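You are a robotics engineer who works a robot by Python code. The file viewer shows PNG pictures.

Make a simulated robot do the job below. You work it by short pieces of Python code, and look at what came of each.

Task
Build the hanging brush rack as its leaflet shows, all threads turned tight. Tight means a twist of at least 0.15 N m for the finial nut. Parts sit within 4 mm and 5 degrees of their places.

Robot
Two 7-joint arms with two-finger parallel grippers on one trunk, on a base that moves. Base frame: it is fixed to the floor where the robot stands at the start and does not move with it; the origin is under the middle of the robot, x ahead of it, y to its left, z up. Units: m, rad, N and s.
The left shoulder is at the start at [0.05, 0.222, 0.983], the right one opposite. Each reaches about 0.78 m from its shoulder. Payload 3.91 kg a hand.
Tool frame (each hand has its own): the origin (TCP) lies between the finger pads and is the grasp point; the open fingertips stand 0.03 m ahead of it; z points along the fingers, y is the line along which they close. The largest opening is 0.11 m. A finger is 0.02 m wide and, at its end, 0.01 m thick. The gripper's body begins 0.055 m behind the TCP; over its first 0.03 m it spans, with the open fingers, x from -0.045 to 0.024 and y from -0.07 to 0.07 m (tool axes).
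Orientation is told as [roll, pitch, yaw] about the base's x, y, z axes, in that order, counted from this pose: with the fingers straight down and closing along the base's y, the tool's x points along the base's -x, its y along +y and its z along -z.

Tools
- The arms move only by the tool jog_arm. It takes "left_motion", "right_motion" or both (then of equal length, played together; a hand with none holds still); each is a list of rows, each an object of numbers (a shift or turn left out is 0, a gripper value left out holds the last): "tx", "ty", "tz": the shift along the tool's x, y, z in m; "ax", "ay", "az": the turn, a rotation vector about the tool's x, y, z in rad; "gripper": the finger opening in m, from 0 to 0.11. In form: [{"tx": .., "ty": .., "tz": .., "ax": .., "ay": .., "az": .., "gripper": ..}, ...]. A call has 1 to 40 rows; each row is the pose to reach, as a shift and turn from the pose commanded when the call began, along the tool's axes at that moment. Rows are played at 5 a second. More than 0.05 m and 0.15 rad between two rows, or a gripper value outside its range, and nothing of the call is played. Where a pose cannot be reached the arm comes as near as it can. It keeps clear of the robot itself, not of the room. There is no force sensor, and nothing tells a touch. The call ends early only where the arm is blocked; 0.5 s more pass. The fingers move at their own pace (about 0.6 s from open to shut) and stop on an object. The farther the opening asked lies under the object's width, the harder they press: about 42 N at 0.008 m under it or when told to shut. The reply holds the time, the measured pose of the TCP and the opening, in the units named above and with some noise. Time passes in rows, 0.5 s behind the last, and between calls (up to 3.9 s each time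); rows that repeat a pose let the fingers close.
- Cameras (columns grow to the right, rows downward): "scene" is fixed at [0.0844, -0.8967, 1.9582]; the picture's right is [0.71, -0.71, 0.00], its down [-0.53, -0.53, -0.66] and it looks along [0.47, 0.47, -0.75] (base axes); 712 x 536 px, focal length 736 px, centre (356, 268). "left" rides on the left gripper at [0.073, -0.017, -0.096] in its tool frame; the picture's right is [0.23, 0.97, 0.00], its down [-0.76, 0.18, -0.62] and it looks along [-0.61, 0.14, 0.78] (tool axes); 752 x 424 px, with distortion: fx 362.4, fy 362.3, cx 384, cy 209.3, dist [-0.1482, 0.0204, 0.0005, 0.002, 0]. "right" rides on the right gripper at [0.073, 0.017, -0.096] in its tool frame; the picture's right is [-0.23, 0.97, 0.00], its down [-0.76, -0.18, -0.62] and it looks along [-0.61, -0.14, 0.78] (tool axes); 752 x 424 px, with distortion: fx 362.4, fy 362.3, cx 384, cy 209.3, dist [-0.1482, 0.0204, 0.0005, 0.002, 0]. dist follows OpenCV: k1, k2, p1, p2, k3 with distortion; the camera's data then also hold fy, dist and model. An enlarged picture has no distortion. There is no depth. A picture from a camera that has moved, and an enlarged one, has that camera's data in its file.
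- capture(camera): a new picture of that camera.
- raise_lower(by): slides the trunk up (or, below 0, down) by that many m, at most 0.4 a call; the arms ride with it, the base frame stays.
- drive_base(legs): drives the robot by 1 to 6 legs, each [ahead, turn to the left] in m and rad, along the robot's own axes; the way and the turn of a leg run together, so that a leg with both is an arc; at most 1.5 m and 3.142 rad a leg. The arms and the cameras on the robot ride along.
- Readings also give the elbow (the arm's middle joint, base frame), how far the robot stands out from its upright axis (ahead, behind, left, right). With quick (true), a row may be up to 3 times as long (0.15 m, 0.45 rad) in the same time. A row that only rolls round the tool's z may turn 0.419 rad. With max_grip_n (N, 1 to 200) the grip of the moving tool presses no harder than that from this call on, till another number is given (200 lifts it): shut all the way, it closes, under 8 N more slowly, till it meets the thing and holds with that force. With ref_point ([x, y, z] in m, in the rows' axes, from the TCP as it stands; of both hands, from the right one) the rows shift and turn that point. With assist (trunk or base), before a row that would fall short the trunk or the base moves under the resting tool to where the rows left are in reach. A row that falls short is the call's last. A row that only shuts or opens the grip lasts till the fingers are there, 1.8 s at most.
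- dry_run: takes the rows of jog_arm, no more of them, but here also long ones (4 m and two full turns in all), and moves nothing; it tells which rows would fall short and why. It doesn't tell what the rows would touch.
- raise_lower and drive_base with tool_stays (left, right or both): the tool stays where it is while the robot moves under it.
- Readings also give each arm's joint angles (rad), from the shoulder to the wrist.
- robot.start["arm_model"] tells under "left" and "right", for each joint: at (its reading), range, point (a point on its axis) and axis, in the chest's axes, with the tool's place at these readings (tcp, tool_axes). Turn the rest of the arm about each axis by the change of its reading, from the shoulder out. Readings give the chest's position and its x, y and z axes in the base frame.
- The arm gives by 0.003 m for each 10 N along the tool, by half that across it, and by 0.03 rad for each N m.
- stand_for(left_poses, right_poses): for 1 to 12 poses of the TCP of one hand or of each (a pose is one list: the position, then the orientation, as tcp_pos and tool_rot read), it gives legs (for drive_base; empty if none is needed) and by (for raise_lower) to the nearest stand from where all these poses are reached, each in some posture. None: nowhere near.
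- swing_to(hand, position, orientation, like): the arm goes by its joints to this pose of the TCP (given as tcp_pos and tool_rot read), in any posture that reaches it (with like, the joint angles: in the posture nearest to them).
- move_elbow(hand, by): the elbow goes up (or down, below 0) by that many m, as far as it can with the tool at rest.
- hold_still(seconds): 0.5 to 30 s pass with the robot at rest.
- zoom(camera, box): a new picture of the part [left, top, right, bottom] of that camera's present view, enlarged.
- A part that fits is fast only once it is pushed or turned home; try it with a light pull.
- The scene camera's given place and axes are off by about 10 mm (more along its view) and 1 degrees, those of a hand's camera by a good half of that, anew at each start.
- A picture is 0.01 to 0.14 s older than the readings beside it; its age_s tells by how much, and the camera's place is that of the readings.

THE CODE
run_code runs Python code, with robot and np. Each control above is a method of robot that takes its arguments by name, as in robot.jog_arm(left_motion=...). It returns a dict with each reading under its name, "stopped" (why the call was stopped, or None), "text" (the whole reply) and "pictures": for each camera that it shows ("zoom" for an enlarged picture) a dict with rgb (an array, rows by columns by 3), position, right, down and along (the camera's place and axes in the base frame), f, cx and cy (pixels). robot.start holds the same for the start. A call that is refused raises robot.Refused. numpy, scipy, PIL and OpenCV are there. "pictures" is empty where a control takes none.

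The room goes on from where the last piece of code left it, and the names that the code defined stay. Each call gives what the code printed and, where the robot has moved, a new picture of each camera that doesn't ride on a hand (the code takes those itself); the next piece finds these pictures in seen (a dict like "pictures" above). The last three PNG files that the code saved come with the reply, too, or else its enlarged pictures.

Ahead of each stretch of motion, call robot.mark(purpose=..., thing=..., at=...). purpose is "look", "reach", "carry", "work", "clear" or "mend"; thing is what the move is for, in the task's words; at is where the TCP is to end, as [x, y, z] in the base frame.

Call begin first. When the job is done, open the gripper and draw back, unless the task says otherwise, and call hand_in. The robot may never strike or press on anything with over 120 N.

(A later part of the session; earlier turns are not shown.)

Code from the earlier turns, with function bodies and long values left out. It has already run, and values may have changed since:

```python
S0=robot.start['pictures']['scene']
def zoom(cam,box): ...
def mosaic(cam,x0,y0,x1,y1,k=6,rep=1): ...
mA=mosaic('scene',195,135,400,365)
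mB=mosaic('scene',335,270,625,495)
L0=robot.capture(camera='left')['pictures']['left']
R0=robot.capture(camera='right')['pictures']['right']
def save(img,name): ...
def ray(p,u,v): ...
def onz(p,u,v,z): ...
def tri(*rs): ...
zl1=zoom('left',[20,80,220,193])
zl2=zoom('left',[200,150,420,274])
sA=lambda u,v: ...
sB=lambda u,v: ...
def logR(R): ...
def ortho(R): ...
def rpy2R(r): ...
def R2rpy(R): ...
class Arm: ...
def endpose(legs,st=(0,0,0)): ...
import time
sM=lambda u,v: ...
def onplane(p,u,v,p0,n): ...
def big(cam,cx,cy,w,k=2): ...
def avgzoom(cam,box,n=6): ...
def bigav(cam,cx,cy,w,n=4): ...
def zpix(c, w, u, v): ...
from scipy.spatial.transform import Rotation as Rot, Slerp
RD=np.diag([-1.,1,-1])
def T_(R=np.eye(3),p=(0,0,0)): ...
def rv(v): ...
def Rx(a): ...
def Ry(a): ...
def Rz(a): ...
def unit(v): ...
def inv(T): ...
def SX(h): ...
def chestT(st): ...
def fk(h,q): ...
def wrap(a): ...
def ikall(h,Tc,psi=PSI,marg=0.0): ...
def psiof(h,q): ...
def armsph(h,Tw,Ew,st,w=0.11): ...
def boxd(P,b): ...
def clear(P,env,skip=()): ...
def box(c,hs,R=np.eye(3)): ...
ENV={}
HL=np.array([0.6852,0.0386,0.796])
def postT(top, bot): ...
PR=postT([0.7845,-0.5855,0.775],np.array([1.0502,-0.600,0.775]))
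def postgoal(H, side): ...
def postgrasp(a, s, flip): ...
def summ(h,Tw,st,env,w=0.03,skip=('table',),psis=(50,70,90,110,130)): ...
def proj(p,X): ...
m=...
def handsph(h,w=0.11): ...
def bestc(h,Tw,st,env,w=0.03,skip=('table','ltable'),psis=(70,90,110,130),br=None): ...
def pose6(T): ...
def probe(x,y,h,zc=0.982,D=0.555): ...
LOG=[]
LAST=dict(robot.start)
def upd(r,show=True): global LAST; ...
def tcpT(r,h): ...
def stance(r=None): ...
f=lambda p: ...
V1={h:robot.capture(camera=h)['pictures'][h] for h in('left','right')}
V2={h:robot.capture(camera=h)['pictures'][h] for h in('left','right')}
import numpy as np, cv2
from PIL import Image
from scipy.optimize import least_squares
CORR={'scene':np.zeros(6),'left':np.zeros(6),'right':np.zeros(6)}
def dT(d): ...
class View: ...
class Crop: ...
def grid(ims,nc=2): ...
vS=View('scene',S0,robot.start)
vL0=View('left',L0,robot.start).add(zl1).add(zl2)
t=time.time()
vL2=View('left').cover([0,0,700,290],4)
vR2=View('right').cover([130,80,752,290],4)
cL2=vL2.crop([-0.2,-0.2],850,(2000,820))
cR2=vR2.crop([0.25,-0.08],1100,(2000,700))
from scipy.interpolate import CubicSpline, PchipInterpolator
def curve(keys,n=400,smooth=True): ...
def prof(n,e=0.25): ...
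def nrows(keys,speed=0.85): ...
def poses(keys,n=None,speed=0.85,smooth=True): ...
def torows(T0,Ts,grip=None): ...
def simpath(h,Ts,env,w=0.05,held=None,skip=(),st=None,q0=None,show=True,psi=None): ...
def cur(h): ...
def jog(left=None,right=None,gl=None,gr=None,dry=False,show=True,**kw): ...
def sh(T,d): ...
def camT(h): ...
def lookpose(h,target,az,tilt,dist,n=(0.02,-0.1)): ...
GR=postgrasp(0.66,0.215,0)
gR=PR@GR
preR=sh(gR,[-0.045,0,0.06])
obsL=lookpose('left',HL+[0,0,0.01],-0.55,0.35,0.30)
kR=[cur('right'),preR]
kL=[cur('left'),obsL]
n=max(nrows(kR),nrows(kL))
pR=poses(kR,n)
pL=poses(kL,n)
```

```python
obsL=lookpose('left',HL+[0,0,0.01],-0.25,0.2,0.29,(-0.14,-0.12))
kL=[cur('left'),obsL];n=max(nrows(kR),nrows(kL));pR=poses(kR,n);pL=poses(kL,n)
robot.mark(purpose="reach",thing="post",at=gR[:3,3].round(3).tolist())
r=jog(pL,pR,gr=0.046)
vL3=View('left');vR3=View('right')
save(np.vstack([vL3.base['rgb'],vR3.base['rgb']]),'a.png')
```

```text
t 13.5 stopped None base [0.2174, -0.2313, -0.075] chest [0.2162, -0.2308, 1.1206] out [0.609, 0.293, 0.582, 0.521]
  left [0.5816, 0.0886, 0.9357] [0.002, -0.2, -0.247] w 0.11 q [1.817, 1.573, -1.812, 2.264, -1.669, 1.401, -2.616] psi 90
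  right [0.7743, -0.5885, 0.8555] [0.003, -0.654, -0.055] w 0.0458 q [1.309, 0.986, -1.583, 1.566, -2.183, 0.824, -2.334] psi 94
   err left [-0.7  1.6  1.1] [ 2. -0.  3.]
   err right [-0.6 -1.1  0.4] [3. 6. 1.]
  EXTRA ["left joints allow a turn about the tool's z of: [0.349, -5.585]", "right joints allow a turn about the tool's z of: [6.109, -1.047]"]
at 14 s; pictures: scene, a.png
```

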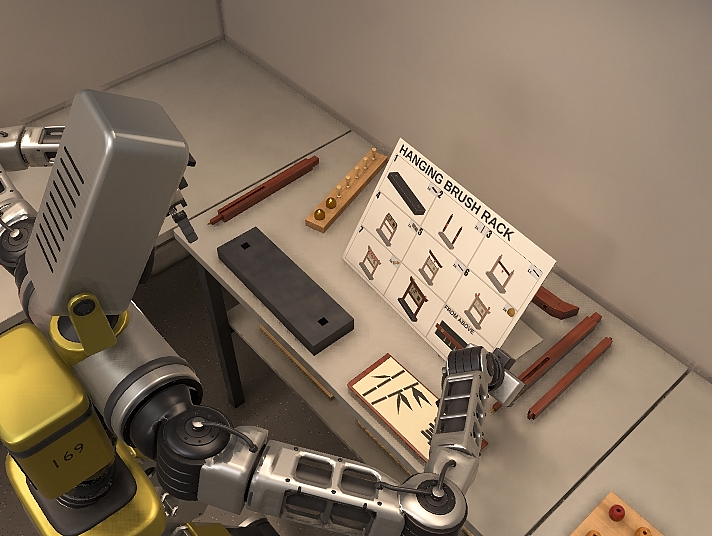

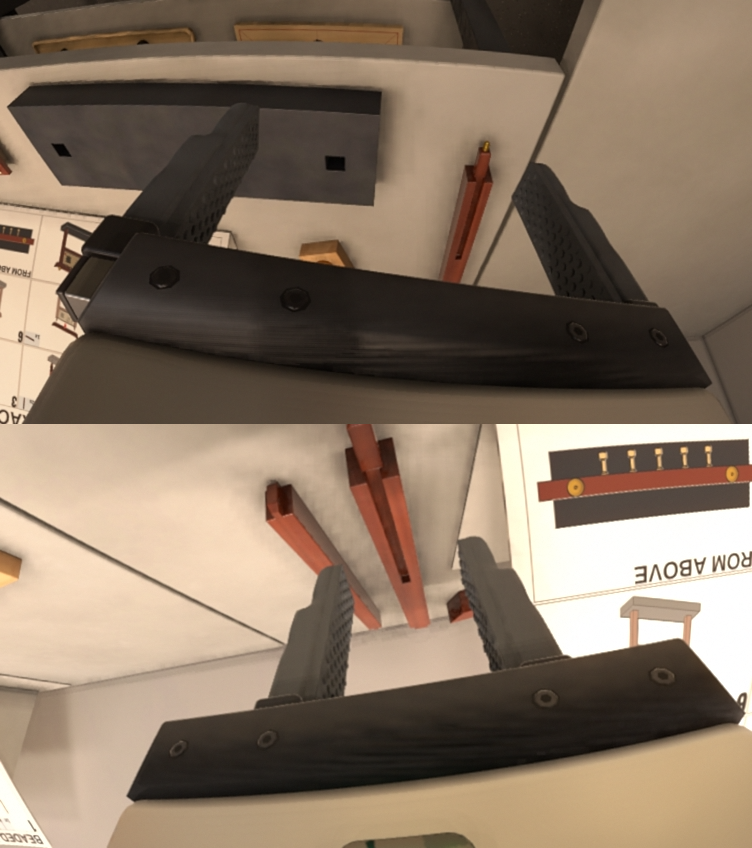

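```python
vL3.cover([0,60,600,290],4);vR3.cover([240,0,752,250],4);vS3=View('scene').cover([160,150,230,250],6)
cL3=vL3.crop([-0.38,-0.12],1050,(2000,640));cR3=vR3.crop([0.4,-0.3],1200,(1900,900))
save(cL3.im,'a.png');save(cR3.im,'b.png')
cS3=vS3.crop(vS3.b2n([185,215])[0],736*10,(600,700),0.6);save(cS3.im,'c.png')
```

```text
at 14 s; pictures: a.png, b.png, c.png
```

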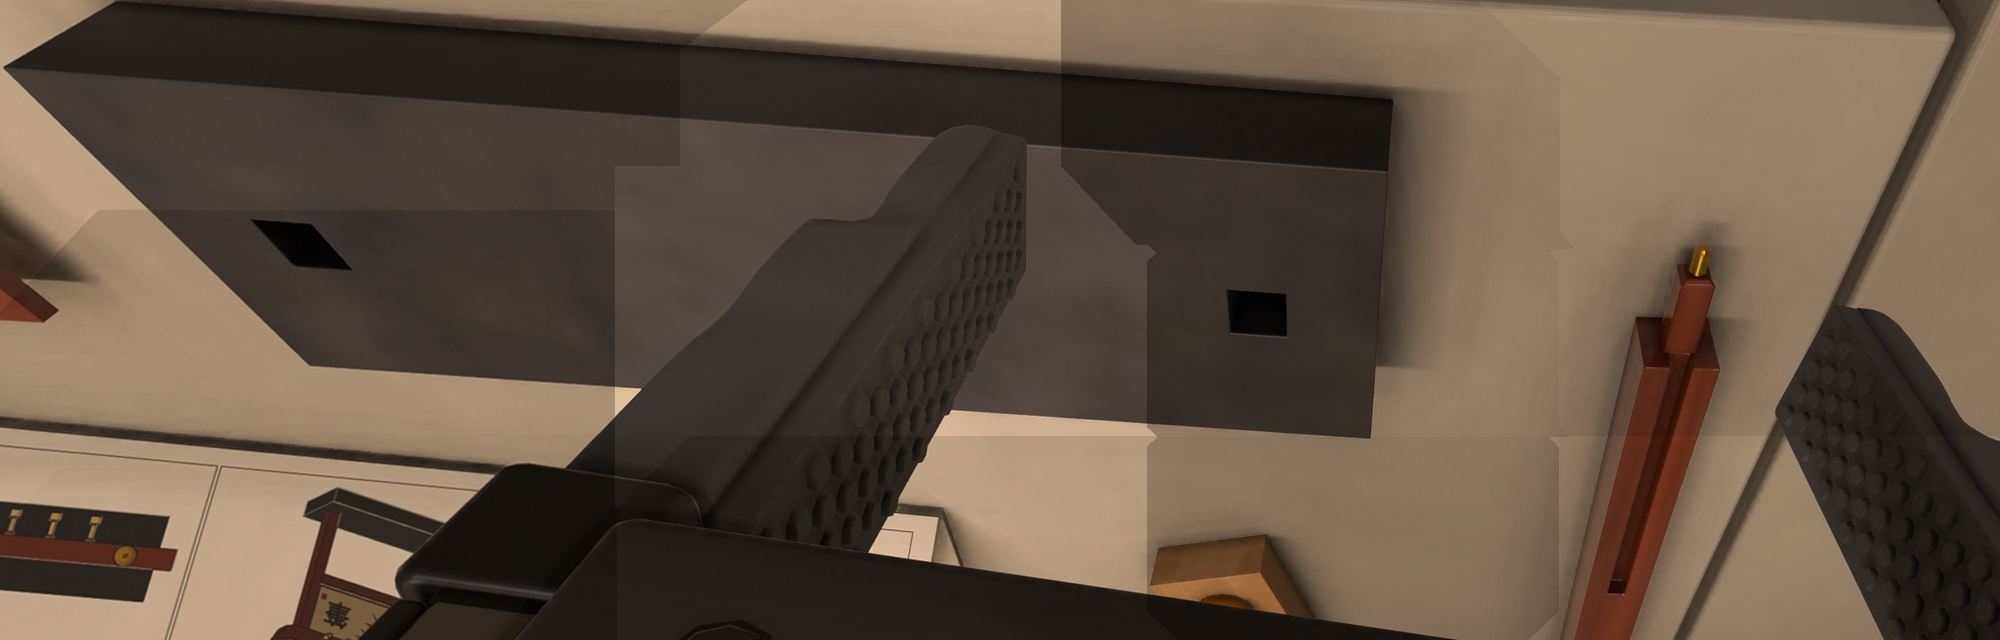

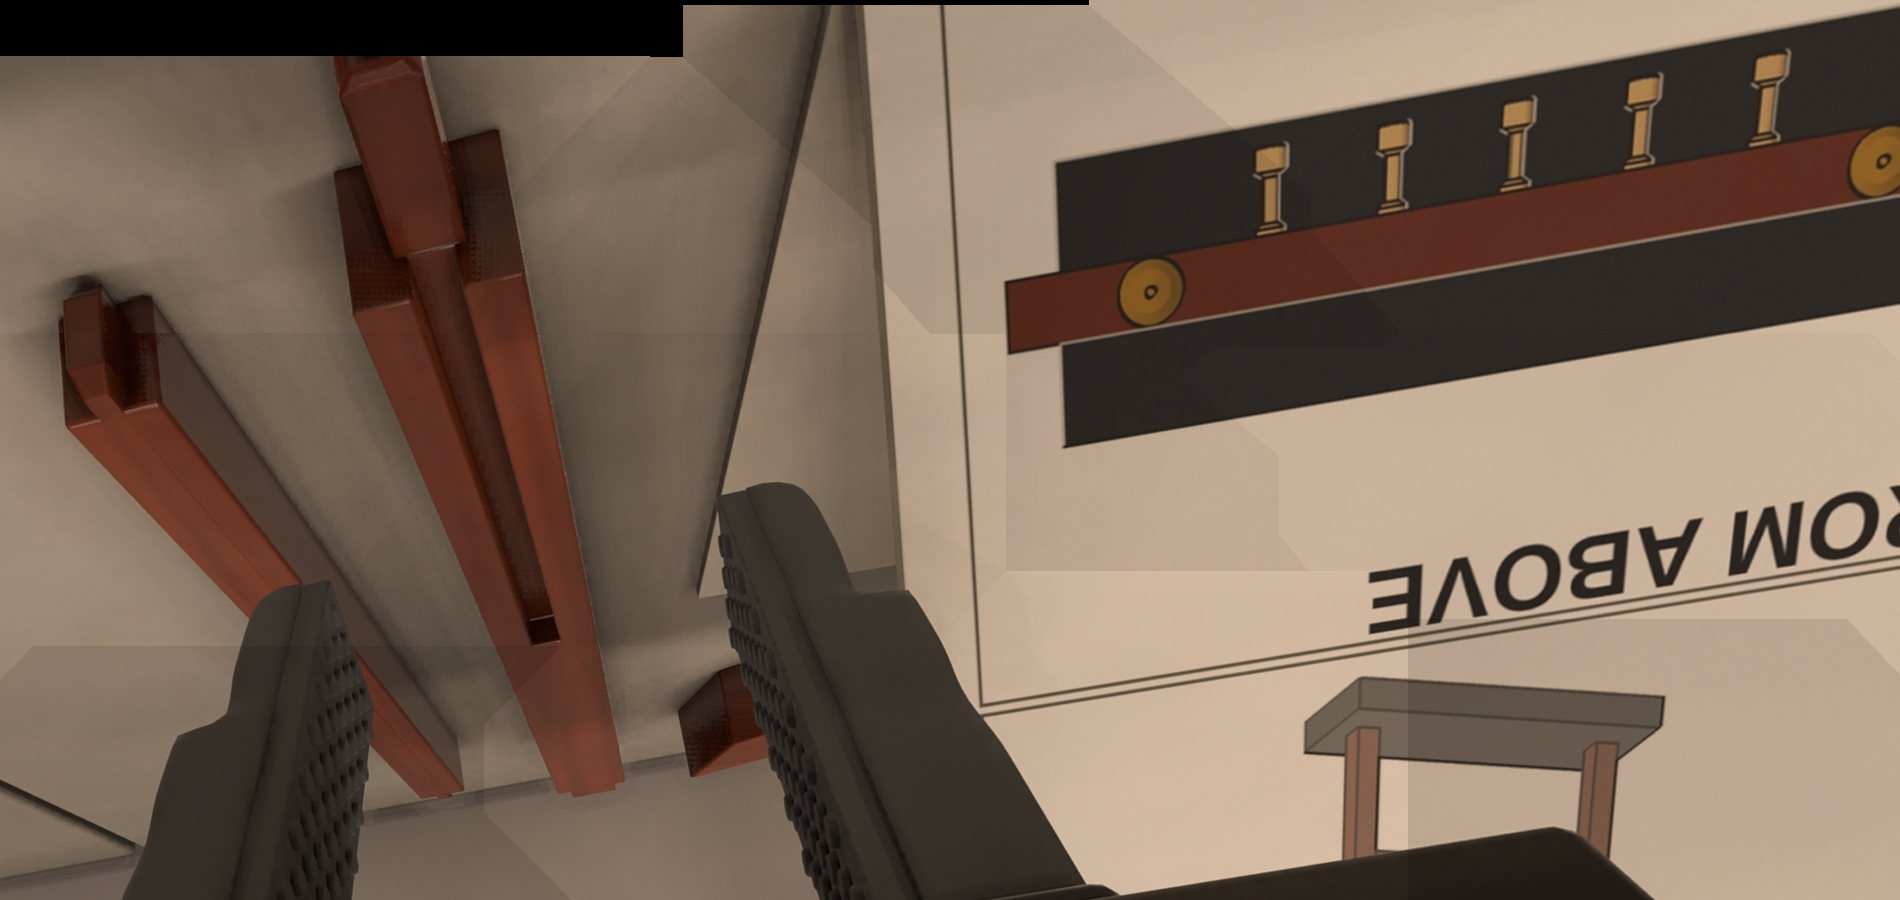

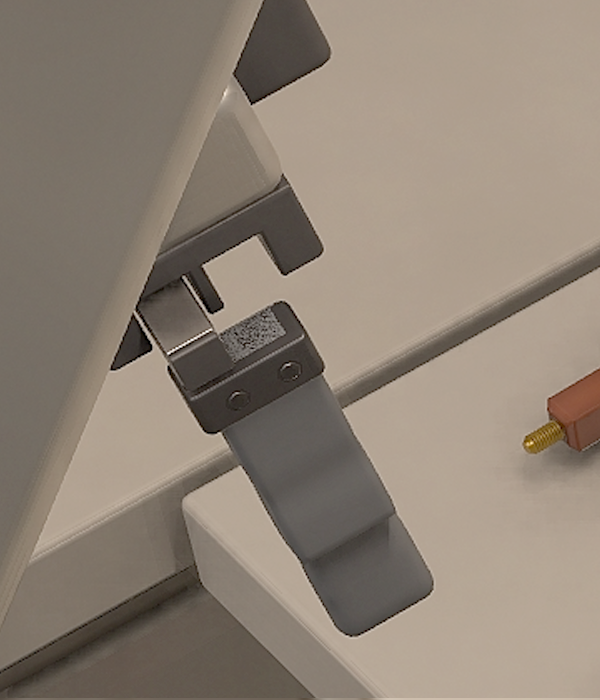

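```python
OBS=[] # (view,name,normalized,sigma_norm)
def ob(v,fn,d,sig):
    for k,p in d.items():
        p=np.array(p,float).reshape(-1,2).mean(0);OBS.append((v,k,np.array(fn(*p)),sig))
nA=lambda u,v:((195+(u+.5)/6-356)/736.3,(135+(v+.5)/6-268)/736.3);nB=lambda u,v:((335+(u+.5)/6-356)/736.3,(270+(v+.5)/6-268)/736.3)
nz=lambda z:(lambda u,v:((u+.5-z['cx'])/z['f'],(v+.5-z['cy'])/z['f']))
ob(vS,nA,dict(FRt=(714,1265),FRb=(714,1326),BRt=(955,1104),FLt=(131,679),FLb=(143,742),BLt=(366,548),HL=(304,665),HR=(768,1119),pLl=(136,453),pLr=(173,484),pLrb=(181,526),hl=(662,508),hr=(772,556),lBL=(902,737)),1/4418)
ob(vS,nB,dict(picTL=(335,523),picBL=(103,699),picTR=(883,1021),paTL=(318,497),paTR=(920,1038),b1l=(412,599),b1r=(421,610),b2l=(497,673),b2r=(503,686),lBR=(822,677),fTL=(644,302),fTR=(877,522),fBR=(827,601),fBL=(597,379),fnl=(643,362),fnr=(827,539),pRl=(991,738),pRr=(1047,784),pRrb=(1038,824),pRfl=(1517,277),pRfr=(1571,317),pRtl=(1566,252),pRtr=(1603,279),gl=(1279,521),gr=(1291,532),ral=(1164,837),rar=(1203,868),btip=(1468,227)),1/4418)
ob(vL0,nz(zl1),dict(FRt=(104,153),FRb=(174,124),BRt=(186,359),HR=[(214,265),(257,275),(267,307),(223,296)]),1/935)
ob(vL0,nz(zl2),dict(FLt=(335,110),FLb=(350,63),BLt=(295,300),HL=[(205,170),(249,178),(245,211),(202,202)]),1/1170)
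ob(vL2,cL2.n,dict(BRt=(781,193),BLt=(1540,380),FLt=(1672,142),HR=[(850,41),(898,53),(896,105),(850,93)],HL=[(1520,226),(1554,236),(1535,275),(1500,265)],picTL=(508,117),paTL=(541,131),b1r=(389,85),b1l=(405,88),b2r=(281,60),b2l=(297,65),lBR=(218,232),lBL=(1107,462),fBR=(223,278),fBL=(502,348),fTL=(468,408),fTR=(178,339),fnr=(231,315),fnl=(457,370),hr=(1273,532),hl=(1364,527),pLl=(1772,357)),1/850)
ob(vR2,cR2.n,dict(picTL=(978,387),picBL=(952,161),picTR=(432,489),paTL=(1007,387),paTR=(411,498),BRt=(1274,357),FRb=(1264,62),lBR=(691,564),hl=(1986,420),b1l=(887,400),b1r=(874,401),b2l=(796,418),b2r=(784,418)),1/1100)
ob(vR3,cR3.n,dict(pRl=(523,273),pRr=(355,316),pRrb=(334,173),pRfl=(625,781),pRfr=(557,791),pRtl=(616,790),pRtr=(573,797),gl=(560,640),gr=(531,644),ral=(161,404),rar=(67,428),fBR=(1056,162),fTR=(1064,448),fnr=(1151,292),fnl=(1883,161),btip=(691,777)),1.5/1200)
ob(vL3,cL3.n,dict(FRt=(4,67),FRb=(117,1),BRt=(310,366),BLt=(1371,438),FLt=(1387,171),FLb=(1393,99),HR=[(251,219),(313,223),(352,270),(291,265)],HL=[(1227,289),(1286,293),(1287,337),(1229,334)],pLr=(1643,366),pLl=(1719,369),pLrb=(1637,317),fBL=(169,517),fTL=(143,602),fnl=(125,555),hr=(1151,584),hl=(1259,574),lBL=(912,531)),1/1050)
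FOBS=[(vL3,'left',.11,1,-1,cL3.n(1026,139)),(vL3,'left',.11,-1,-1,cL3.n(1025,272)),(vL3,'left',.11,1,1,cL3.n(1829,307)),(vL3,'left',.11,-1,1,cL3.n(1776,413)),
 (vR2,'right',.11,1,1,cR2.n(1212,95)),(vR2,'right',.11,-1,1,cR2.n(1206,235)),(vR2,'right',.11,1,-1,cR2.n(377,277)),(vR2,'right',.11,-1,-1,cR2.n(428,385)),
 (vR3,'right',.046,1,1,cR3.n(717,495)),(vR3,'right',.046,1,-1,cR3.n(330,580)),(vR3,'right',.046,-1,-1,cR3.n(373,710))]
for v in(vL0,vL2,vL3,vR2,vR3):print(v.cam,(inv(tcpT(v.read,v.cam))@v.T0)[:3].ravel())
LEVEL=[['FRt','BRt','FLt','BLt','HL','HR'],['FRb','FLb','pLrb','pRrb'],['picTL','picBL','picTR','b1l','b1r','b2l','b2r','paTL','paTR'],['pLl','pLr','pRl','pRr','pRfl','pRfr','gl','gr'],['lBL','lBR'],['hl','hr']]
def runBA(verbose=True):
    global PTS,FP
    views=list({id(o[0]):o[0] for o in OBS if o[0].cam!='scene'}.values());names=sorted({o[1] for o in OBS})
    X0=np.array([tri(*[o[0].ray(o[2]) for o in OBS if o[1]==k])[0] for k in names]);ni={k:i for i,k in enumerate(names)}
    nv=len(views);cams=['scene','left','right']
    byv={}
    for o in OBS:byv.setdefault(id(o[0]),[]).append(o)
    def unpack(x): return dict(zip(cams,x[:18].reshape(3,6))),{id(v):x[18+6*i:24+6*i] for i,v in enumerate(views)},x[18+6*nv:21+6*nv],x[21+6*nv:].reshape(-1,3)
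    def res(x,parts=False):
        C,D,fp,X=unpack(x);R=[]
        for k,os_ in byv.items():
            v=os_[0][0];T=v.T(C[v.cam],D.get(k,np.zeros(6)))
            R.append(((v.norm(X[[ni[o[1]] for o in os_]],T)-np.array([o[2] for o in os_]))/np.array([o[3] for o in os_])[:,None]).ravel())
        for v,h,w,sx,sy,n in FOBS:
            T=inv(tcpT(v.read,h))@v.T(C[h],np.zeros(6));R.append((v.norm([sx*fp[0],sy*(w/2+fp[1]),fp[2]],T)[0]-n)/0.004)
        R.append((fp-[0.0095,0.0005,0.0295])/[0.001,0.0007,0.001])
        for g in LEVEL:z=X[[ni[k] for k in g],2];R.append((z-z.mean())/0.0002)
        R.append(C['scene']/[.01,.01,.015,.017,.017,.017])
        for h in cams[1:]:R.append(C[h]/[.004,.004,.006,.008,.008,.008])
        for d in D.values():R.append(d/[.0004,.0004,.0004,.001,.001,.001])
        return R if parts else np.concatenate(R)
    x0=np.r_[np.concatenate([CORR[c] for c in cams]),np.zeros(6*nv),.0095,.0005,.0295,X0.ravel()]
    s=least_squares(res,x0,loss='soft_l1',f_scale=2,x_scale=0.001)
    C,D,FP,X=unpack(s.x);CORR.update(C)
    for v in views:v.d=D[id(v)]
    PTS=dict(zip(names,X))
    if verbose:
        cov=np.linalg.inv(s.jac.T@s.jac);sd=np.sqrt(np.diag(cov))
        for i,c in enumerate(cams):print(c,C[c]*1e3,sd[6*i:6*i+6]*1e3)
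        for v in views:print(v.cam,v.d*1e3)
        print('finger',FP);R=res(s.x,True)
        for (k,os_),r in zip(byv.items(),R):
            r=r.reshape(-1,2);print(os_[0][0].cam,'rms',np.sqrt((r**2).mean()).round(2),[(o[1],a.round(1).tolist()) for o,a in zip(os_,r) if np.abs(a).max()>2.2])
        print(np.array(R[len(byv):len(byv)+len(FOBS)]).round(1).tolist())
runBA()
for k in['HL','HR','FRt','FRb','BRt','FLt','BLt','FLb','pLl','pLr','pLrb','pRl','pRr','pRrb','pRfl','pRfr','pRtl','pRtr','gl','gr','ral','rar','paTL','paTR','picBL','hl','hr','btip']:print(k,PTS[k])
Tl=tcpT(vS3.read,'left');print(cS3.px([(Tl@[sx*.01,-.062,.029,1])[:3] for sx in(1,-1)]))
```

```text
left [ 0.2264 -0.7617 -0.6071  0.0703  0.974   0.1775  0.1405 -0.015   0.0007 -0.6231  0.7821 -0.0953]
left [ 0.2279 -0.7628 -0.6051  0.0718  0.9737  0.1783  0.1419 -0.0153 -0.0004 -0.6215  0.7834 -0.0973]
left [ 0.2262 -0.7613 -0.6077  0.0718  0.9741  0.1773  0.1404 -0.0162  0.0009 -0.6237  0.7817 -0.0962]
right [-0.2256 -0.7626 -0.6063  0.0736  0.9742 -0.1782 -0.1383  0.0148 -0.0026 -0.6219  0.7831 -0.0957]
right [-0.2276 -0.7605 -0.6081  0.0735  0.9737 -0.1783 -0.1416  0.0164 -0.0007 -0.6244  0.7811 -0.0956]
scene [-1.5275  4.5471 -9.91    3.4955  7.3284  2.7256] [3.2249 3.2675 1.728  2.2012 2.1986 1.3281]
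left [-5.662   2.0511 -3.5578  4.2693  1.3465  8.4038] [0.3634 0.6941 0.9815 2.0154 1.2158 1.1573]
right [-6.5285  6.04   -6.1904 -0.1544 -1.8777  0.2162] [0.3553 0.6649 1.0597 1.6935 1.5382 1.5044]
left [-0.041  -0.079  -0.1004  0.2875 -0.0657 -0.7663]
left [ 0.1326  0.371  -0.0695 -1.0449  0.2852  0.3446]
right [-0.0467 -0.0007  0.0318  0.0688 -0.8278  0.2169]
right [ 0.041  -0.2384 -0.1076  0.1649  0.7605 -0.2252]
left [-0.1419 -0.0266  0.1044  0.5259 -0.1879  0.5459]
finger [0.0097 0.0009 0.0293]
scene rms 0.57 []
left rms 0.52 []
left rms 0.51 []
right rms 0.37 []
right rms 0.59 []
left rms 0.6 []
[[0.2, 0.1], [0.2, -0.1], [0.5, -0.5], [-1.0, -0.3], [0.6, 0.6], [0.6, -0.2], [0.5, -0.2], [1.3, 0.5], [-1.0, 0.5], [-1.2, 0.2], [-1.0, -0.3]]
HL [0.6935 0.0343 0.7953]
HR [ 0.6688 -0.2342  0.7953]
FRt [ 0.6149 -0.2643  0.7952]
FRb [ 0.6146 -0.2641  0.7618]
BRt [ 0.7173 -0.2736  0.7953]
FLt [0.6454 0.0736 0.7953]
BLt [0.7482 0.0643 0.7953]
FLb [0.6454 0.0736 0.7619]
pLl [0.7251 0.1735 0.7856]
pLr [0.7242 0.1501 0.7856]
pLrb [0.7252 0.1511 0.7619]
pRl [ 0.7901 -0.5825  0.7856]
pRr [ 0.7889 -0.6055  0.7857]
pRrb [ 0.7894 -0.6059  0.7619]
pRfl [ 1.0596 -0.5992  0.7857]
pRfr [ 1.0576 -0.6218  0.7856]
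pRtl [ 1.083  -0.6044  0.7826]
pRtr [ 1.0817 -0.6199  0.7826]
gl [ 0.9204 -0.5993  0.7856]
gr [ 0.9192 -0.6052  0.7856]
ral [ 0.8015 -0.6407  0.7814]
rar [ 0.8003 -0.6558  0.782 ]
paTL [ 0.7119 -0.3713  0.7815]
paTR [ 0.6947 -0.6295  0.7816]
picBL [ 0.6086 -0.3756  0.7816]
hl [0.8497 0.0128 0.7811]
hr [ 0.8609 -0.0352  0.7808]
btip [ 1.0641 -0.5764  0.7882]
[[350.6066 634.4121]
 [439.5682 583.4385]]
at 14 s; pictures: none, as the robot has not moved
```

```python
for i in range(3):
    r=robot.capture(camera='right');print(list(r.keys()),r['text'][:300]);p=r['pictures']['right'];print(p['position'],p['along'],p['right'],p['age_s'])
print(vR3.base['position'],vR3.base['along'])
for r in [robot.start]+LOG:
    C=T_(ortho(np.array(r['chest axes']).T),r['chest position'])
    for h in('left','right'):
        T=C@fk(h,np.array(r[h+'_joint angles']))[0];M=tcpT(r,h);print(h,((M[:3,3]-T[:3,3])*1e3).round(1),(logR(M[:3,:3]@T[:3,:3].T)*1e3).round(1))
print(np.array(LAST['chest axes']))
```

```text
['stopped', 'text', 'taken', 'pictures'] taken
[ 0.6588 -0.566   0.8867] [ 0.949  -0.1917 -0.2503] [0.2317 0.9625 0.1414] 0.078
['stopped', 'text', 'taken', 'pictures'] taken
[ 0.6588 -0.566   0.8867] [ 0.949  -0.1917 -0.2503] [0.2317 0.9625 0.1414] 0.078
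['stopped', 'text', 'taken', 'pictures'] taken
[ 0.6588 -0.566   0.8867] [ 0.949  -0.1917 -0.2503] [0.2317 0.9625 0.1414] 0.078
[ 0.6588 -0.566   0.8867] [ 0.949  -0.1917 -0.2503]
left [-0.4 -0.6  1.3] [ 0.4  0.9 -0.5]
right [0.1 0.2 2.2] [ 0.9 -1.6 -0.8]
left [-1.   2.1  0.6] [ 1.4 -0.  -0.2]
right [1.  0.3 0.4] [-0.2  0.  -1.6]
left [-0.6 -1.  -0.6] [-1.  -0.5 -0.8]
right [-0.3  0.2  1. ] [-2.  -1.3 -0.2]
left [-0.2 -0.1  0.1] [1.4 0.6 0.1]
right [-0.1 -0.8  1.3] [-1.1  0.6 -1.1]
[[ 0.9973 -0.0728  0.    ]
 [ 0.0728  0.9973  0.    ]
 [ 0.      0.      1.    ]]
at 14 s; pictures: none, as the robot has not moved
```

```python
def picT(b): return T_(ortho(np.stack([b['right'],b['down'],b['along']],1)),b['position'])
A=inv(picT(V1['left']))@picT(V1['right']);B=inv(picT(V2['left']))@picT(V2['right']);A0=inv(picT(L0))@picT(R0)
print((A[:3,3]-B[:3,3])*1e3,logR(A[:3,:3]@B[:3,:3].T)*1e3)
for h in('left','right'):
    for b,r in((L0 if h=='left' else R0,robot.start),(V1[h],LOG[0]),(V2[h],LOG[1]),((vL3 if h=='left' else vR3).base,LOG[2])):
        C=T_(ortho(np.array(r['chest axes']).T),r['chest position']);T=C@fk(h,np.array(r[h+'_joint angles']))[0]
        print(h,(inv(T)@picT(b))[:3,3],(inv(tcpT(r,h))@picT(b))[:3,3],b['position'])
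```

```text
[ 1.4865  0.7779 -1.4958] [ 3.0242 -3.3219  0.9935]
left [ 0.0706 -0.0156 -0.0966] [ 0.0703 -0.015  -0.0953] [0.3813 0.1306 1.1581]
left [ 0.0715 -0.0164 -0.0973] [ 0.0705 -0.0183 -0.0968] [0.3806 0.13   1.1579]
left [ 0.0724 -0.0162 -0.0967] [ 0.0718 -0.0153 -0.0973] [ 0.6042 -0.1282  1.1584]
left [ 0.0719 -0.0165 -0.0964] [ 0.0718 -0.0162 -0.0962] [0.4908 0.0946 1.0157]
right [ 0.0737  0.0159 -0.0973] [ 0.0737  0.0157 -0.0951] [ 0.2258 -0.1481  1.1332]
right [ 0.0733  0.015  -0.0974] [ 0.0743  0.0146 -0.097 ] [ 0.2257 -0.1481  1.1334]
right [ 0.074   0.0151 -0.0965] [ 0.0736  0.0148 -0.0957] [ 0.4296 -0.3955  1.133 ]
right [ 0.0728  0.0157 -0.0967] [ 0.0735  0.0164 -0.0956] [ 0.6588 -0.566   0.8867]
at 14 s; pictures: none, as the robot has not moved
```

```python
open('/workdir/edge.py','w').write('''
from scipy.ndimage import gaussian_filter1d
def bx(x0,x1,y0,y1,z0,z1): return np.array([[x0,y0,z0],[x1,y1,z1]],float)
def bedges(b,skip=()):
    "edges as rows p0,p1,n1,n2; skip: faces such as '+z' whose rim is left out"
    E=[];I=np.eye(3)
    for a in range(3):
        i,j=[k for k in range(3) if k!=a]
        for si in(0,1):
            for sj in(0,1):
                if ('-+'[si]+'xyz'[i]) in skip or ('-+'[sj]+'xyz'[j]) in skip:continue
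                p=np.zeros((2,3));p[:,a]=b[:,a];p[:,i]=b[si,i];p[:,j]=b[sj,j]
                E.append(np.r_[p[0],p[1],I[i]*(2*si-1),I[j]*(2*sj-1)])
    return E
def loop(pts,n,closed=True):
    pts=np.array(pts,float);m=len(pts)
    return [np.r_[pts[i],pts[(i+1)%m],n,n] for i in range(m if closed else m-1)]
def hit(o,X,b,T=None,sh=0.0003):
    if T is not None:o=(o-T[:3,3])@T[:3,:3];X=(X-T[:3,3])@T[:3,:3]
    d=X-o;d[np.abs(d)<1e-9]=1e-9;t0=(b[0]+sh-o)/d;t1=(b[1]-sh-o)/d
    a=np.minimum(t0,t1).max(1);c=np.maximum(t0,t1).min(1);return (a<c)&(a<1)&(c>0)
def handboxes(w):
    B=[bx(-.047,.026,-.055,.055,-.125,-.054)]
    for s in(1,-1):
        for (t,z0,z1,x) in((.011,.005,.032,.012),(.019,-.045,.007,.013),(.021,-.06,-.04,.017)):
            y=sorted([s*(w/2-.001),s*(w/2+t)]);B.append(bx(-x,x,y[0],y[1],z0,z1))
    return B
MOUNT={}
def camInTool(h): return MOUNT[h]@dT(CORR[h])
def vtcp(v): return v.T()@inv(camInTool(v.cam))
def robot_occ(v,X):
    o=v.T()[:3,3];occ=np.zeros(len(X),bool);r=v.read;st=stance(r)
    for h in('left','right'):
        T=vtcp(v) if v.cam==h else tcpT(r,h)
        for b in handboxes(r[h+'_width']):occ|=hit(o,X,b,T,0)
        if v.cam!=h:
            S=armsph(h,T,np.array(r[h+'_elbow']),st)[:20];d=unit(X-o);L=np.linalg.norm(X-o,axis=1)
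            t=(S[:,:3]-o)@d.T;ds=np.linalg.norm(S[:,:3]-o,axis=1)[:,None]**2-t*t
            occ|=((ds<S[:,3:]**2)&(t<L)&(t>0)).any(0)
    return occ
def match(v,T,E,B,w,step=0.003,occ=(),thr=0.02,Tc=None,marg=0.0012):
    E=np.array(E);Tc=v.T() if Tc is None else Tc;o=(Tc[:3,3]-T[:3,3])@T[:3,:3];ei=[];fr=[]
    for i,e in enumerate(E):
        L=np.linalg.norm(e[3:6]-e[:3])
        if L<2.2*marg:continue
        k=int(np.clip(L/step,3,30));f=np.linspace(marg/L,1-marg/L,k);ei+=[i]*k;fr+=list(f)
    ei=np.array(ei);fr=np.array(fr);e=E[ei];X=e[:,:3]+(e[:,3:6]-e[:,:3])*fr[:,None];dv=unit(o-X)
    ok=np.maximum((dv*e[:,6:9]).sum(1),(dv*e[:,9:12]).sum(1))>0.04
    for b in B:ok&=~hit(o,X,b)
    Xw=X@T[:3,:3].T+T[:3,3];ok&=~robot_occ(v,Xw)
    for To,b in occ:ok&=~hit(Tc[:3,3],Xw,b,To,0)
    dep=(Xw-Tc[:3,3])@Tc[:3,2];ok&=dep>0.02;n=v.norm(Xw,Tc);idx=v.pick(n,10);ok&=idx>=0
    if not ok.any():return None
    ei,fr,e,Xw,dep,n,idx=[a[ok] for a in(ei,fr,e,Xw,dep,n,idx)]
    t=unit(v.norm(Xw+unit(e[:,3:6]-e[:,:3])@T[:3,:3].T*1e-4,Tc)-n);m=np.stack([-t[:,1],t[:,0]],1)
    f=np.array([v.tiles[i]['f'] for i in idx]);wp=np.maximum(w*1e-3/dep*f,2.0);K=int(min(wp.max(),40))+4;s=np.arange(-K,K+.1,.5)
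    pr=0
    for a in(-3,-1.5,0,1.5,3):pr=pr+v.sample(n[:,None]+(m[:,None]*s[None,:,None]+t[:,None]*a)/f[:,None,None],idx)/5
    g=np.linalg.norm(gaussian_filter1d(np.log(pr+25),2.0,axis=1,order=1),axis=2)*2
    pk=np.zeros_like(g,bool);pk[:,1:-1]=(g[:,1:-1]>=g[:,2:])&(g[:,1:-1]>g[:,:-2])
    sc=np.sqrt(g)*pk*np.exp(-(s/wp[:,None])**2*.7)*(np.abs(s)<=wp[:,None]);j=sc.argmax(1).clip(1,len(s)-2);r=np.arange(len(j))
    a,b,c=g[r,j-1],g[r,j],g[r,j+1];d=s[j]+.5*np.clip(.5*(a-c)/np.minimum(a-2*b+c,-1e-9),-1,1);ok=(sc[r,j]>0)&(b>thr)
    if not ok.any():return None
    return dict(ei=ei[ok],fr=fr[ok],m=m[ok],n=(n+m*(d/f)[:,None])[ok],dep=dep[ok],f=f[ok],N=len(ok))
def efit(P,items,ws=(2,1,.6),extra=None,verbose=True,step=0.003,sig=0.2):
    "P: name->(value,sigma); items: list of (view, fn(p)->(T,E,B), camfn(p) or None, occ)"
    ks=list(P);x0=np.concatenate([np.atleast_1d(P[k][0]).astype(float) for k in ks]);sg=np.concatenate([np.broadcast_to(P[k][1],np.atleast_1d(P[k][0]).shape) for k in ks])
    sl={};i=0
    for k in ks:n=np.size(P[k][0]);sl[k]=slice(i,i+n) if np.ndim(P[k][0]) else i;i+=n
    un=lambda x:{k:x[sl[k]] for k in ks};x=x0.copy()
    for w in ws:
        p=un(x);M=[match(it[0],*it[1](p),w,step,it[3] if len(it)>3 else (),Tc=it[2](p) if it[2] else None) for it in items]
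        def res(x,parts=False):
            p=un(x);R=[];cache={}
            for it,m in zip(items,M):
                if m is None:R.append(np.zeros(0));continue
                if id(it[1]) not in cache:T,E,_=it[1](p);cache[id(it[1])]=(T,np.array(E))
                T,E=cache[id(it[1])];e=E[m['ei']];X=(e[:,:3]+(e[:,3:6]-e[:,:3])*m['fr'][:,None])@T[:3,:3].T+T[:3,3]
                R.append(((it[0].norm(X,it[2](p) if it[2] else None)-m['n'])*m['m']).sum(1)*m['dep']*1e3)
            if parts:return R
            c=max(sig,w*.25);r=np.concatenate(R);r=np.sign(r)*c*np.sqrt(np.log1p((r/c)**2))/sig/2.5
            return np.r_[r,(x-x0)/sg,extra(p) if extra else []]
        s=least_squares(res,x,x_scale=np.minimum(sg,.002),max_nfev=25);x=s.x
    p=un(x);R=res(x,True);sd=un(np.sqrt(np.diag(np.linalg.inv(s.jac.T@s.jac))))
    if verbose:print('fit',[(it[0].cam,len(r),m['N'] if m else 0,round(float(np.median(np.abs(r))),2) if len(r) else None) for it,r,m in zip(items,R,M)])
    return p,sd,M
def draw(c,T,E,B,col=(0,255,0),step=0.002):
    E=np.array(E);o=(c.v.T()[:3,3]-T[:3,3])@T[:3,:3]
    for e in E:
        k=max(3,int(np.linalg.norm(e[3:6]-e[:3])/step));X=e[:3]+(e[3:6]-e[:3])*np.linspace(0,1,k)[:,None];dv=unit(o-X)
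        ok=np.maximum(dv@e[6:9],dv@e[9:12])>0
        for b in B:ok&=~hit(o,X,b)
        X=X[ok]@T[:3,:3].T+T[:3,3];X=X[(X-c.v.T()[:3,3])@c.v.T()[:3,2]>0.01]
        if len(X):c.dots(X,col,1)
    return c
''')
exec(open('/workdir/edge.py').read())
ALLV=[vL0,vL2,vL3,vR2,vR3]
def setmount():
    for h in('left','right'):
        L=[]
        for v in ALLV:
            if v.cam!=h:continue
            r=v.read;L.append(inv(tcpT(r,h))@v.T0)
        MOUNT[h]=T_(ortho(np.mean(L,0)[:3,:3]),np.mean(L,0)[:3,3])
setmount()
DIM=dict(bl=.3395,bw=.103,bh=.0334,hs=.2696,hw=.0175,pw=.024,pl=.27,tw=.016,tl=.024,uw=.0095,ul=.028,gw=.008,gz=.139)
def basemodel(d):
    b=bx(-d['bw']/2,d['bw']/2,-d['bl']/2,d['bl']/2,-d['bh'],0);E=bedges(b);a=d['hw']/2
    for s in(1,-1):y=s*d['hs']/2;E+=loop([(-a,y-a,0),(a,y-a,0),(a,y+a,0),(-a,y+a,0)],[0,0,1])
    return E,[b]
def postmodel(d):
    a=d['pw']/2;t=d['tw']/2;u=d['uw']/2;g=d['gw']/2;L=d['pl']
    B=[bx(-a,a,-a,a,0,L),bx(-t,t,-t,t,-d['tl'],0),bx(-u,u,-u,u,L,L+d['ul'])]
    E=bedges(B[0])+bedges(B[1],['+z'])+bedges(B[2],['-z','+z'])+loop([(a,-g,L),(a,-g,d['gz']),(a,g,d['gz']),(a,g,L)],[1,0,0],False)
    return E,B
def flat(p,z): return T_(Rz(p[2]),[p[0],p[1],z])
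PFL=np.array([[0,0,-1],[0,1,0],[1,0,0.]])
def lying(p,z): return T_(Rz(p[2])@PFL,[p[0],p[1],z])
P={k:(v,.001) for k,v in DIM.items()}
P.update(zt=(.7619,.002),base=([.6811,-.1,-.0917],[.003,.003,.01]),pR=([1.0586,-.6105,-.0612],[.003,.003,.01]),pL=([.9946,.153,-.033],[.003,.003,.01]))
for c in CORR:P['c'+c]=(CORR[c],[.001,.001,.001,.002,.002,.002] if c!='scene' else .004)
for i,v in enumerate(ALLV):P['v%d'%i]=(np.zeros(6),[.0005]*3+[.001]*3)
fb=lambda p:(flat(p['base'],p['zt']+p['bh']),*basemodel(p));fR=lambda p:(lying(p['pR'],p['zt']+p['pw']/2),*postmodel(p));fL=lambda p:(lying(p['pL'],p['zt']+p['pw']/2),*postmodel(p))
cf=lambda i:(lambda p:ALLV[i].T(p['c'+ALLV[i].cam],p['v%d'%i]));cs=lambda p:vS.T(p['cscene'])
items=[(vS,fb,cs),(vS,fR,cs),(vS,fL,cs)]+[(ALLV[i],f,cf(i)) for i,f in[(0,fb),(0,fL),(1,fb),(1,fL),(1,fR),(2,fb),(2,fL),(3,fb),(3,fR),(4,fR)]]
t=time.time();p,sd,M=efit(P,items,(1.5,.8,.5));print(time.time()-t)
for k in p:print(k,np.round(p[k]*1e3,2),np.round(sd[k]*1e3,2))
```

```text
fit [('scene', 253, 253, 0.04), ('scene', 248, 248, 0.1), ('scene', 245, 247, 0.08), ('left', 198, 199, 0.1), ('left', 66, 72, 0.11), ('left', 152, 152, 0.05), ('left', 145, 146, 0.07), ('left', 100, 183, 0.17), ('left', 195, 195, 0.04), ('left', 160, 162, 0.07), ('right', 46, 46, 0.03), ('right', 6, 6, 0.13), ('right', 186, 191, 0.06)]
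10.588269472122192
bl 339.35 0.37
bw 103.53 0.13
bh 33.47 0.11
hs 269.57 0.32
hw 16.63 0.11
pw 23.6 0.06
pl 269.51 0.39
tw 15.84 0.16
tl 24.32 0.26
uw 10.04 0.07
ul 28.0 1.0
gw 6.96 0.07
gz 139.84 0.33
zt 762.17 0.74
base [ 680.97 -100.28  -92.89] [0.67 0.71 1.01]
pR [1057.61 -610.62  -61.64] [0.96 0.89 1.03]
pL [994.31 153.24 -32.52] [0.92 0.91 1.18]
cscene [-3.26  5.48 -8.45  3.79  8.52  3.93] [1.67 1.24 1.51 0.73 1.07 0.84]
cleft [-5.66  2.38 -3.98  4.71  0.78  9.54] [0.74 0.71 0.67 0.94 0.87 0.89]
cright [-6.6   5.85 -6.06  0.77 -1.27  0.39] [0.76 0.72 0.73 1.23 1.07 1.29]
v0 [ 0.08 -0.03 -0.22  0.37  0.07 -0.81] [0.38 0.4  0.37 0.81 0.73 0.65]
v1 [ 0.09  0.25  0.11 -0.49  0.28  0.39] [0.36 0.37 0.34 0.77 0.66 0.63]
v2 [-0.17 -0.14  0.    0.23 -0.49  0.7 ] [0.34 0.37 0.33 0.82 0.69 0.62]
v3 [-0.03  0.13  0.03 -0.27 -0.14  0.24] [0.45 0.44 0.47 0.91 0.86 0.91]
v4 [ 0.01 -0.18  0.    0.5   0.29 -0.19] [0.44 0.43 0.46 0.88 0.86 0.98]
at 14 s; pictures: none, as the robot has not moved
```

```python
def commit(p):
    for c in CORR:
        if 'c'+c in p:CORR[c]=p['c'+c].copy()
    for i,v in enumerate(ALLV):
        if 'v%d'%i in p:v.d=p['v%d'%i].copy()
commit(p);DIM.update({k:float(p[k]) for k in DIM});ZT=float(p['zt']);TB=fb(p)[0];PR=fR(p)[0];PL=fL(p)[0];P0=p
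RR=TB[:3,:3];HL=(TB@[0,DIM['hs']/2,0,1])[:3];HR=(TB@[0,-DIM['hs']/2,0,1])[:3];print(HL,HR)
off=np.array([0.0075,-0.008,-0.001])
ENV['leaf']=(sh(ENV['leaf'][0],off),ENV['leaf'][1]);ENV['wall']=(sh(ENV['wall'][0],[.01,0,0]),ENV['wall'][1])
ENV['base']=(sh(TB,[0,0,-.0167]),np.array([.052,.17,.0167]))
ENV['panel']=box([0.652,-0.497,0.772],[0.052,0.130,0.010],Rz(-0.0665))
ENV['postL']=(PL@T_(p=[0,0,.142]),np.array([.012,.012,.167]));ENV['postR']=(PR@T_(p=[0,0,.142]),np.array([.012,.012,.167]))
ENV['rail']=box([0.923,-0.6545,0.772],[0.129,0.008,0.010],Rz(-0.052))
ENV['holder']=box([0.996,0.021,0.771],[0.145,0.025,0.01],Rz(0.228));ENV['pegs']=box([0.996,0.021,0.797],[0.13,0.012,0.016],Rz(0.228))
POST={'L':box(HL+[0,0,.154],[.012,.012,.154],RR),'R':box(HR+[0,0,.154],[.012,.012,.154],RR)}
print(PTS['lBR'],PTS['lBL'],PTS['fTR'],boxd(np.array([PTS['lBR'],PTS['lBL'],PTS['fTR']]),ENV['leaf']))
GR=postgrasp(0.66,0.215,0);gR=PR@GR
Tn=vtcp(vR3);print(Tn[:3,3],cur('right')[:3,3],gR[:3,3])
pR=poses([Tn,gR],speed=0.5)
simpath('right',pR,ENV,0.046,skip=('table','postR'))
cs_=[vR3.crop([0.03,-0.33],1100,(900,760)),vS.at(HR,0.06,(900,760),0.6)]
draw(cs_[0],PR,*postmodel(DIM))
for s in(1,-1):
    cs_[0].line([(gR@[x,s*.023,z,1])[:3] for x,z in[(.01,0),(.01,.03),(-.01,.03),(-.01,0)]],(0,255,255))
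draw(cs_[1],TB,*basemodel(DIM))
save(grid(cs_),'a.png')
```

```text
[0.6935 0.0339 0.7956] [ 0.6685 -0.2345  0.7956]
[ 0.7777 -0.528   0.7733] [ 0.835  -0.1302  0.7733] [ 0.8064 -0.5196  0.8206] [ 0.0042 -0.0004  0.0042]
[ 0.7743 -0.5878  0.8555] [ 0.7743 -0.5885  0.8555] [ 0.8274 -0.5964  0.7941]
  right 0 [ 0.785 -0.589  0.843] [ 1.29  0.94 -1.58  1.5  -2.18  0.8  -2.35] psi94 m0.65 (0.0156, 'leaf', 33) 
  right 1 [ 0.801 -0.592  0.825] [ 1.26  0.88 -1.57  1.38 -2.17  0.75 -2.39] psi94 m0.61 (0.015, 'leaf', 32) 
  right 2 [ 0.817 -0.595  0.806] [ 1.23  0.81 -1.57  1.25 -2.15  0.7  -2.44] psi94 m0.56 (0.0098, 'leaf', 30) 
  right 3 [ 0.827 -0.596  0.794] [ 1.21  0.76 -1.56  1.16 -2.12  0.66 -2.49] psi94 m0.51 (0.0079, 'rail', 39)
at 14 s; pictures: a.png
```

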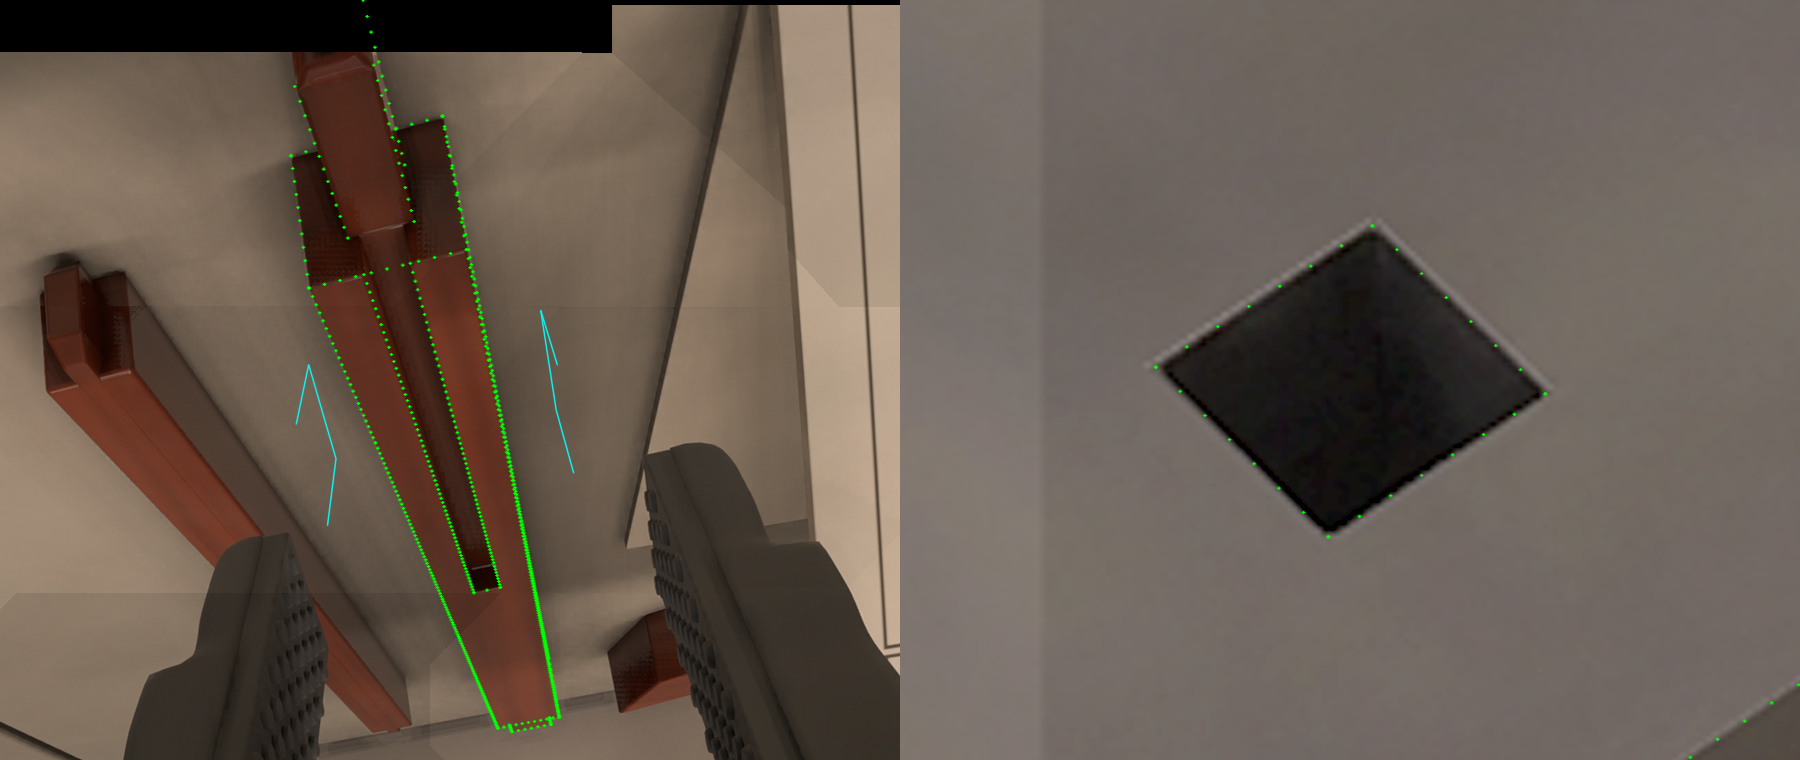

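```python
ENV['leaf']=(sh(ENV['leaf'][0],[-0.005,-0.001,0]),ENV['leaf'][1]+[0.002,0,0])
EST={}
def meanT(*Ts): M=np.mean(Ts,0);return T_(ortho(M[:3,:3]),M[:3,3])
def cur(h): return EST[h] if h in EST else tcpT(LAST,h)
def jog(left=None,right=None,gl=None,gr=None,dry=False,show=True,**kw):
    a={}
    if left is not None:a['left_motion']=torows(cur('left'),left,gl)
    if right is not None:a['right_motion']=torows(cur('right'),right,gr)
    if dry:return robot.dry_run(**a)['text']
    r=upd(robot.jog_arm(**a,**kw),show)
    for h,Ts in(('left',left),('right',right)):
        if Ts is not None:
            EST.pop(h,None);T=cur(h);CMD[h]=Ts[-1]
            if show:print('   err',h,((T[:3,3]-Ts[-1][:3,3])*1e3).round(1),(logR(T[:3,:3]@Ts[-1][:3,:3].T)*1e3).round(0))
    ex=[l for l in r['text'].split('\n') if l.split(':')[0] not in robot.start and l.strip() and 'allow a turn' not in l]
    if ex:print('  EXTRA',ex)
    return r
CMD={}
EST['right']=vtcp(vR3)
pR=poses([EST['right'],gR],speed=0.45)
r=jog(right=pR+[gR,gR],gr=[0.046]*(len(pR)+1)+[0.0])
vR4=View('right');vR4.cover([250,0,600,260],4);save(vR4.base,'a.png')
```

```text
t 15.8 stopped None base [0.2174, -0.2313, -0.075] chest [0.2162, -0.2308, 1.1206] out [0.664, 0.293, 0.582, 0.471]
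  left [0.5818, 0.0885, 0.9359] [0.002, -0.2, -0.247] w 0.11 q [1.817, 1.571, -1.812, 2.264, -1.669, 1.403, -2.616] psi 90
  right [0.8277, -0.5962, 0.7929] [-0.003, -0.661, -0.057] w 0.0233 q [1.223, 0.757, -1.597, 1.148, -2.112, 0.648, -2.482] psi 95
   err right [ 0.3  0.2 -1.2] [-2. -1.  3.]
at 16 s; pictures: scene, a.png
```

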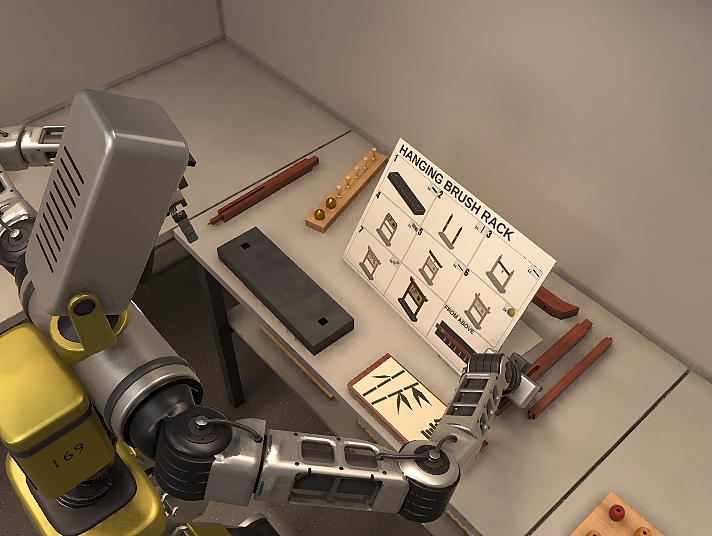

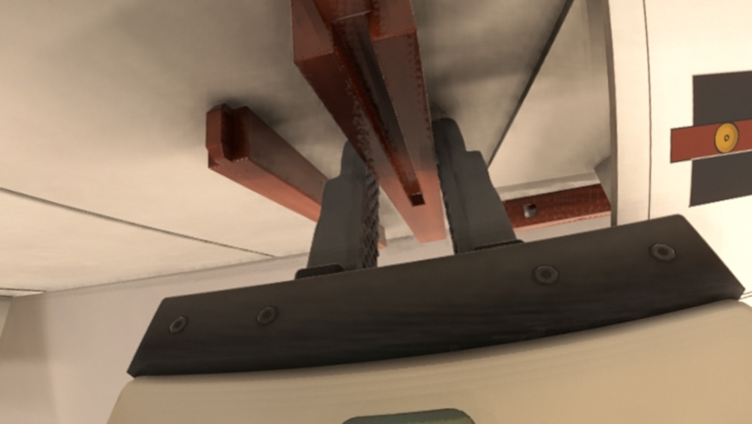

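```python
vR4.cover([490,170,620,240],6).cover([195,95,300,200],6).cover([640,50,752,220],4)
def pose_fn(T0,key,model): return lambda p:(T0@dT(p[key]),*model)
PM=postmodel(DIM)
def inhand(v,Tw,model,ws=(2,1,.5),s=(.003,.02),**kw):
    p,sd,M=efit({'o':(np.zeros(6),[s[0]]*3+[s[1]]*3)},[(v,pose_fn(Tw,'o',model),None)],ws,**kw)
    print('shift',p['o']*1e3,'sd',sd['o']*1e3);return Tw@dT(p['o'])
Tp=inhand(vR4,PR,PM);GRm=inv(Tp)@vtcp(vR4);print(GRm,GR)
c1=draw(vR4.crop([0,-0.25],1100,(800,760)),Tp,*PM);c2=vR4.crop(vR4.b2n([555,205])[0],2200,(800,380));c3=vR4.crop(vR4.b2n([245,150])[0],1400,(800,380))
save(np.hstack([c1.im,np.vstack([c2.im,c3.im])]),'a.png')
def rodsph(a,b,r,n=16): return np.array([np.r_[np.array(a)+(np.array(b)-a)*t,r] for t in np.linspace(0,1,n)])
def intool(S,G): S=S.copy();Gi=inv(G);S[:,:3]=S[:,:3]@Gi[:3,:3].T+Gi[:3,3];return S
PS=rodsph([0,0,-.015],[0,0,.30],.014,24)
def mixR(A,B,t): return A[:3,:3]@rv(logR(A[:3,:3].T@B[:3,:3])*t)
g0=cur('right');g1=sh(postgoal(HL,-1),[0,0,.024+.018])@GRm
keys=[g0,sh(g0,[-0.01,-0.003,0.06]),T_(mixR(g0,g1,0.22),[0.74,-0.57,0.99]),T_(mixR(g0,g1,0.6),[0.67,-0.38,1.10]),T_(mixR(g0,g1,0.92),[0.675,-0.12,1.11]),g1]
pR=poses(keys);print(len(pR),g1[:3,3])
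E2={k:v for k,v in ENV.items() if k not in('postR',)}
o=simpath('right',pR,E2,0.024,held=intool(PS,GRm),skip=('table',));print(min(x[3] for x in o[2:]));print(jog(right=pR,dry=True))
```

```text
fit [('right', 105, 138, 0.08)]
shift [-0.4201  1.1397 -0.4262  6.4755  2.2232 -2.3721] sd [ 1.4535  0.6999  0.7496  2.6258  5.8376 11.5434]
[[-0.6171 -0.0046 -0.7869  0.0205]
 [ 0.002   1.     -0.0074 -0.0001]
 [ 0.7869 -0.0062 -0.617   0.2288]
 [ 0.      0.      0.      1.    ]] [[-0.6131  0.     -0.79    0.0201]
 [ 0.      1.      0.      0.    ]
 [ 0.79    0.     -0.6131  0.2306]
 [ 0.      0.      0.      1.    ]]
27 [0.6914 0.0136 1.0665]
  right 0 [ 0.827 -0.597  0.802] [ 1.24  0.78 -1.6   1.18 -2.11  0.67 -2.48] psi95 m0.52 (0.0074, 'leaf', 26) (0.0303, 'rail', 2)
  right 3 [ 0.814 -0.599  0.865] [ 1.34  0.88 -1.56  1.36 -2.08  0.81 -2.47] psi92 m0.53 (0.0291, 'leaf', 33) (0.041, 'leaf', 17)
  right 6 [ 0.762 -0.583  0.957] [ 1.53  1.   -1.5   1.58 -1.83  1.16 -2.3 ] psi88 m0.70 (0.075, 'leaf', 33) (0.0364, 'leaf', 11)
  right 9 [ 0.715 -0.539  1.029] [ 1.68  0.98 -1.43  1.64 -1.55  1.45 -1.99] psi83 m0.56 (0.1519, 'leaf', 33) (0.026, 'leaf', 5)
  right 12 [ 0.679 -0.447  1.084] [ 1.77  0.85 -1.38  1.67 -1.31  1.55 -1.51] psi82 m0.46 (0.2201, 'leaf', 33) (0.0062, 'leaf', 0)
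  right 15 [ 0.67  -0.332  1.103] [ 1.75  0.63 -1.33  1.62 -1.18  1.44 -1.06] psi82 m0.57 (0.2497, 'leaf', 33) (0.0642, 'leaf', 0)
  right 18 [ 0.672 -0.208  1.109] [ 1.7   0.37 -1.31  1.52 -1.19  1.23 -0.67] psi82 m0.77 (0.2544, 'leaf', 26) (0.0607, 'base', 0)
  right 21 [ 0.677 -0.085  1.106] [ 1.67  0.06 -1.32  1.3  -1.27  1.04 -0.43] psi82 m0.46 (0.2579, 'leaf', 26) (0.0521, 'base', 0)
  right 24 [ 0.688 -0.009  1.077] [ 1.63 -0.18 -1.37  1.05 -1.29  0.93 -0.42] psi82 m0.23 (0.2429, 'leaf', 26) (0.0232, 'base', 0)
  right 26 [0.691 0.014 1.066] [ 1.61 -0.26 -1.38  0.94 -1.28  0.9  -0.46] psi82 m0.14 (0.2399, 'leaf', 26) (0.013, 'base', 0)
(-0.0039, 'leaf', 1)
every row is in reach
at 16 s; pictures: scene, a.png
```

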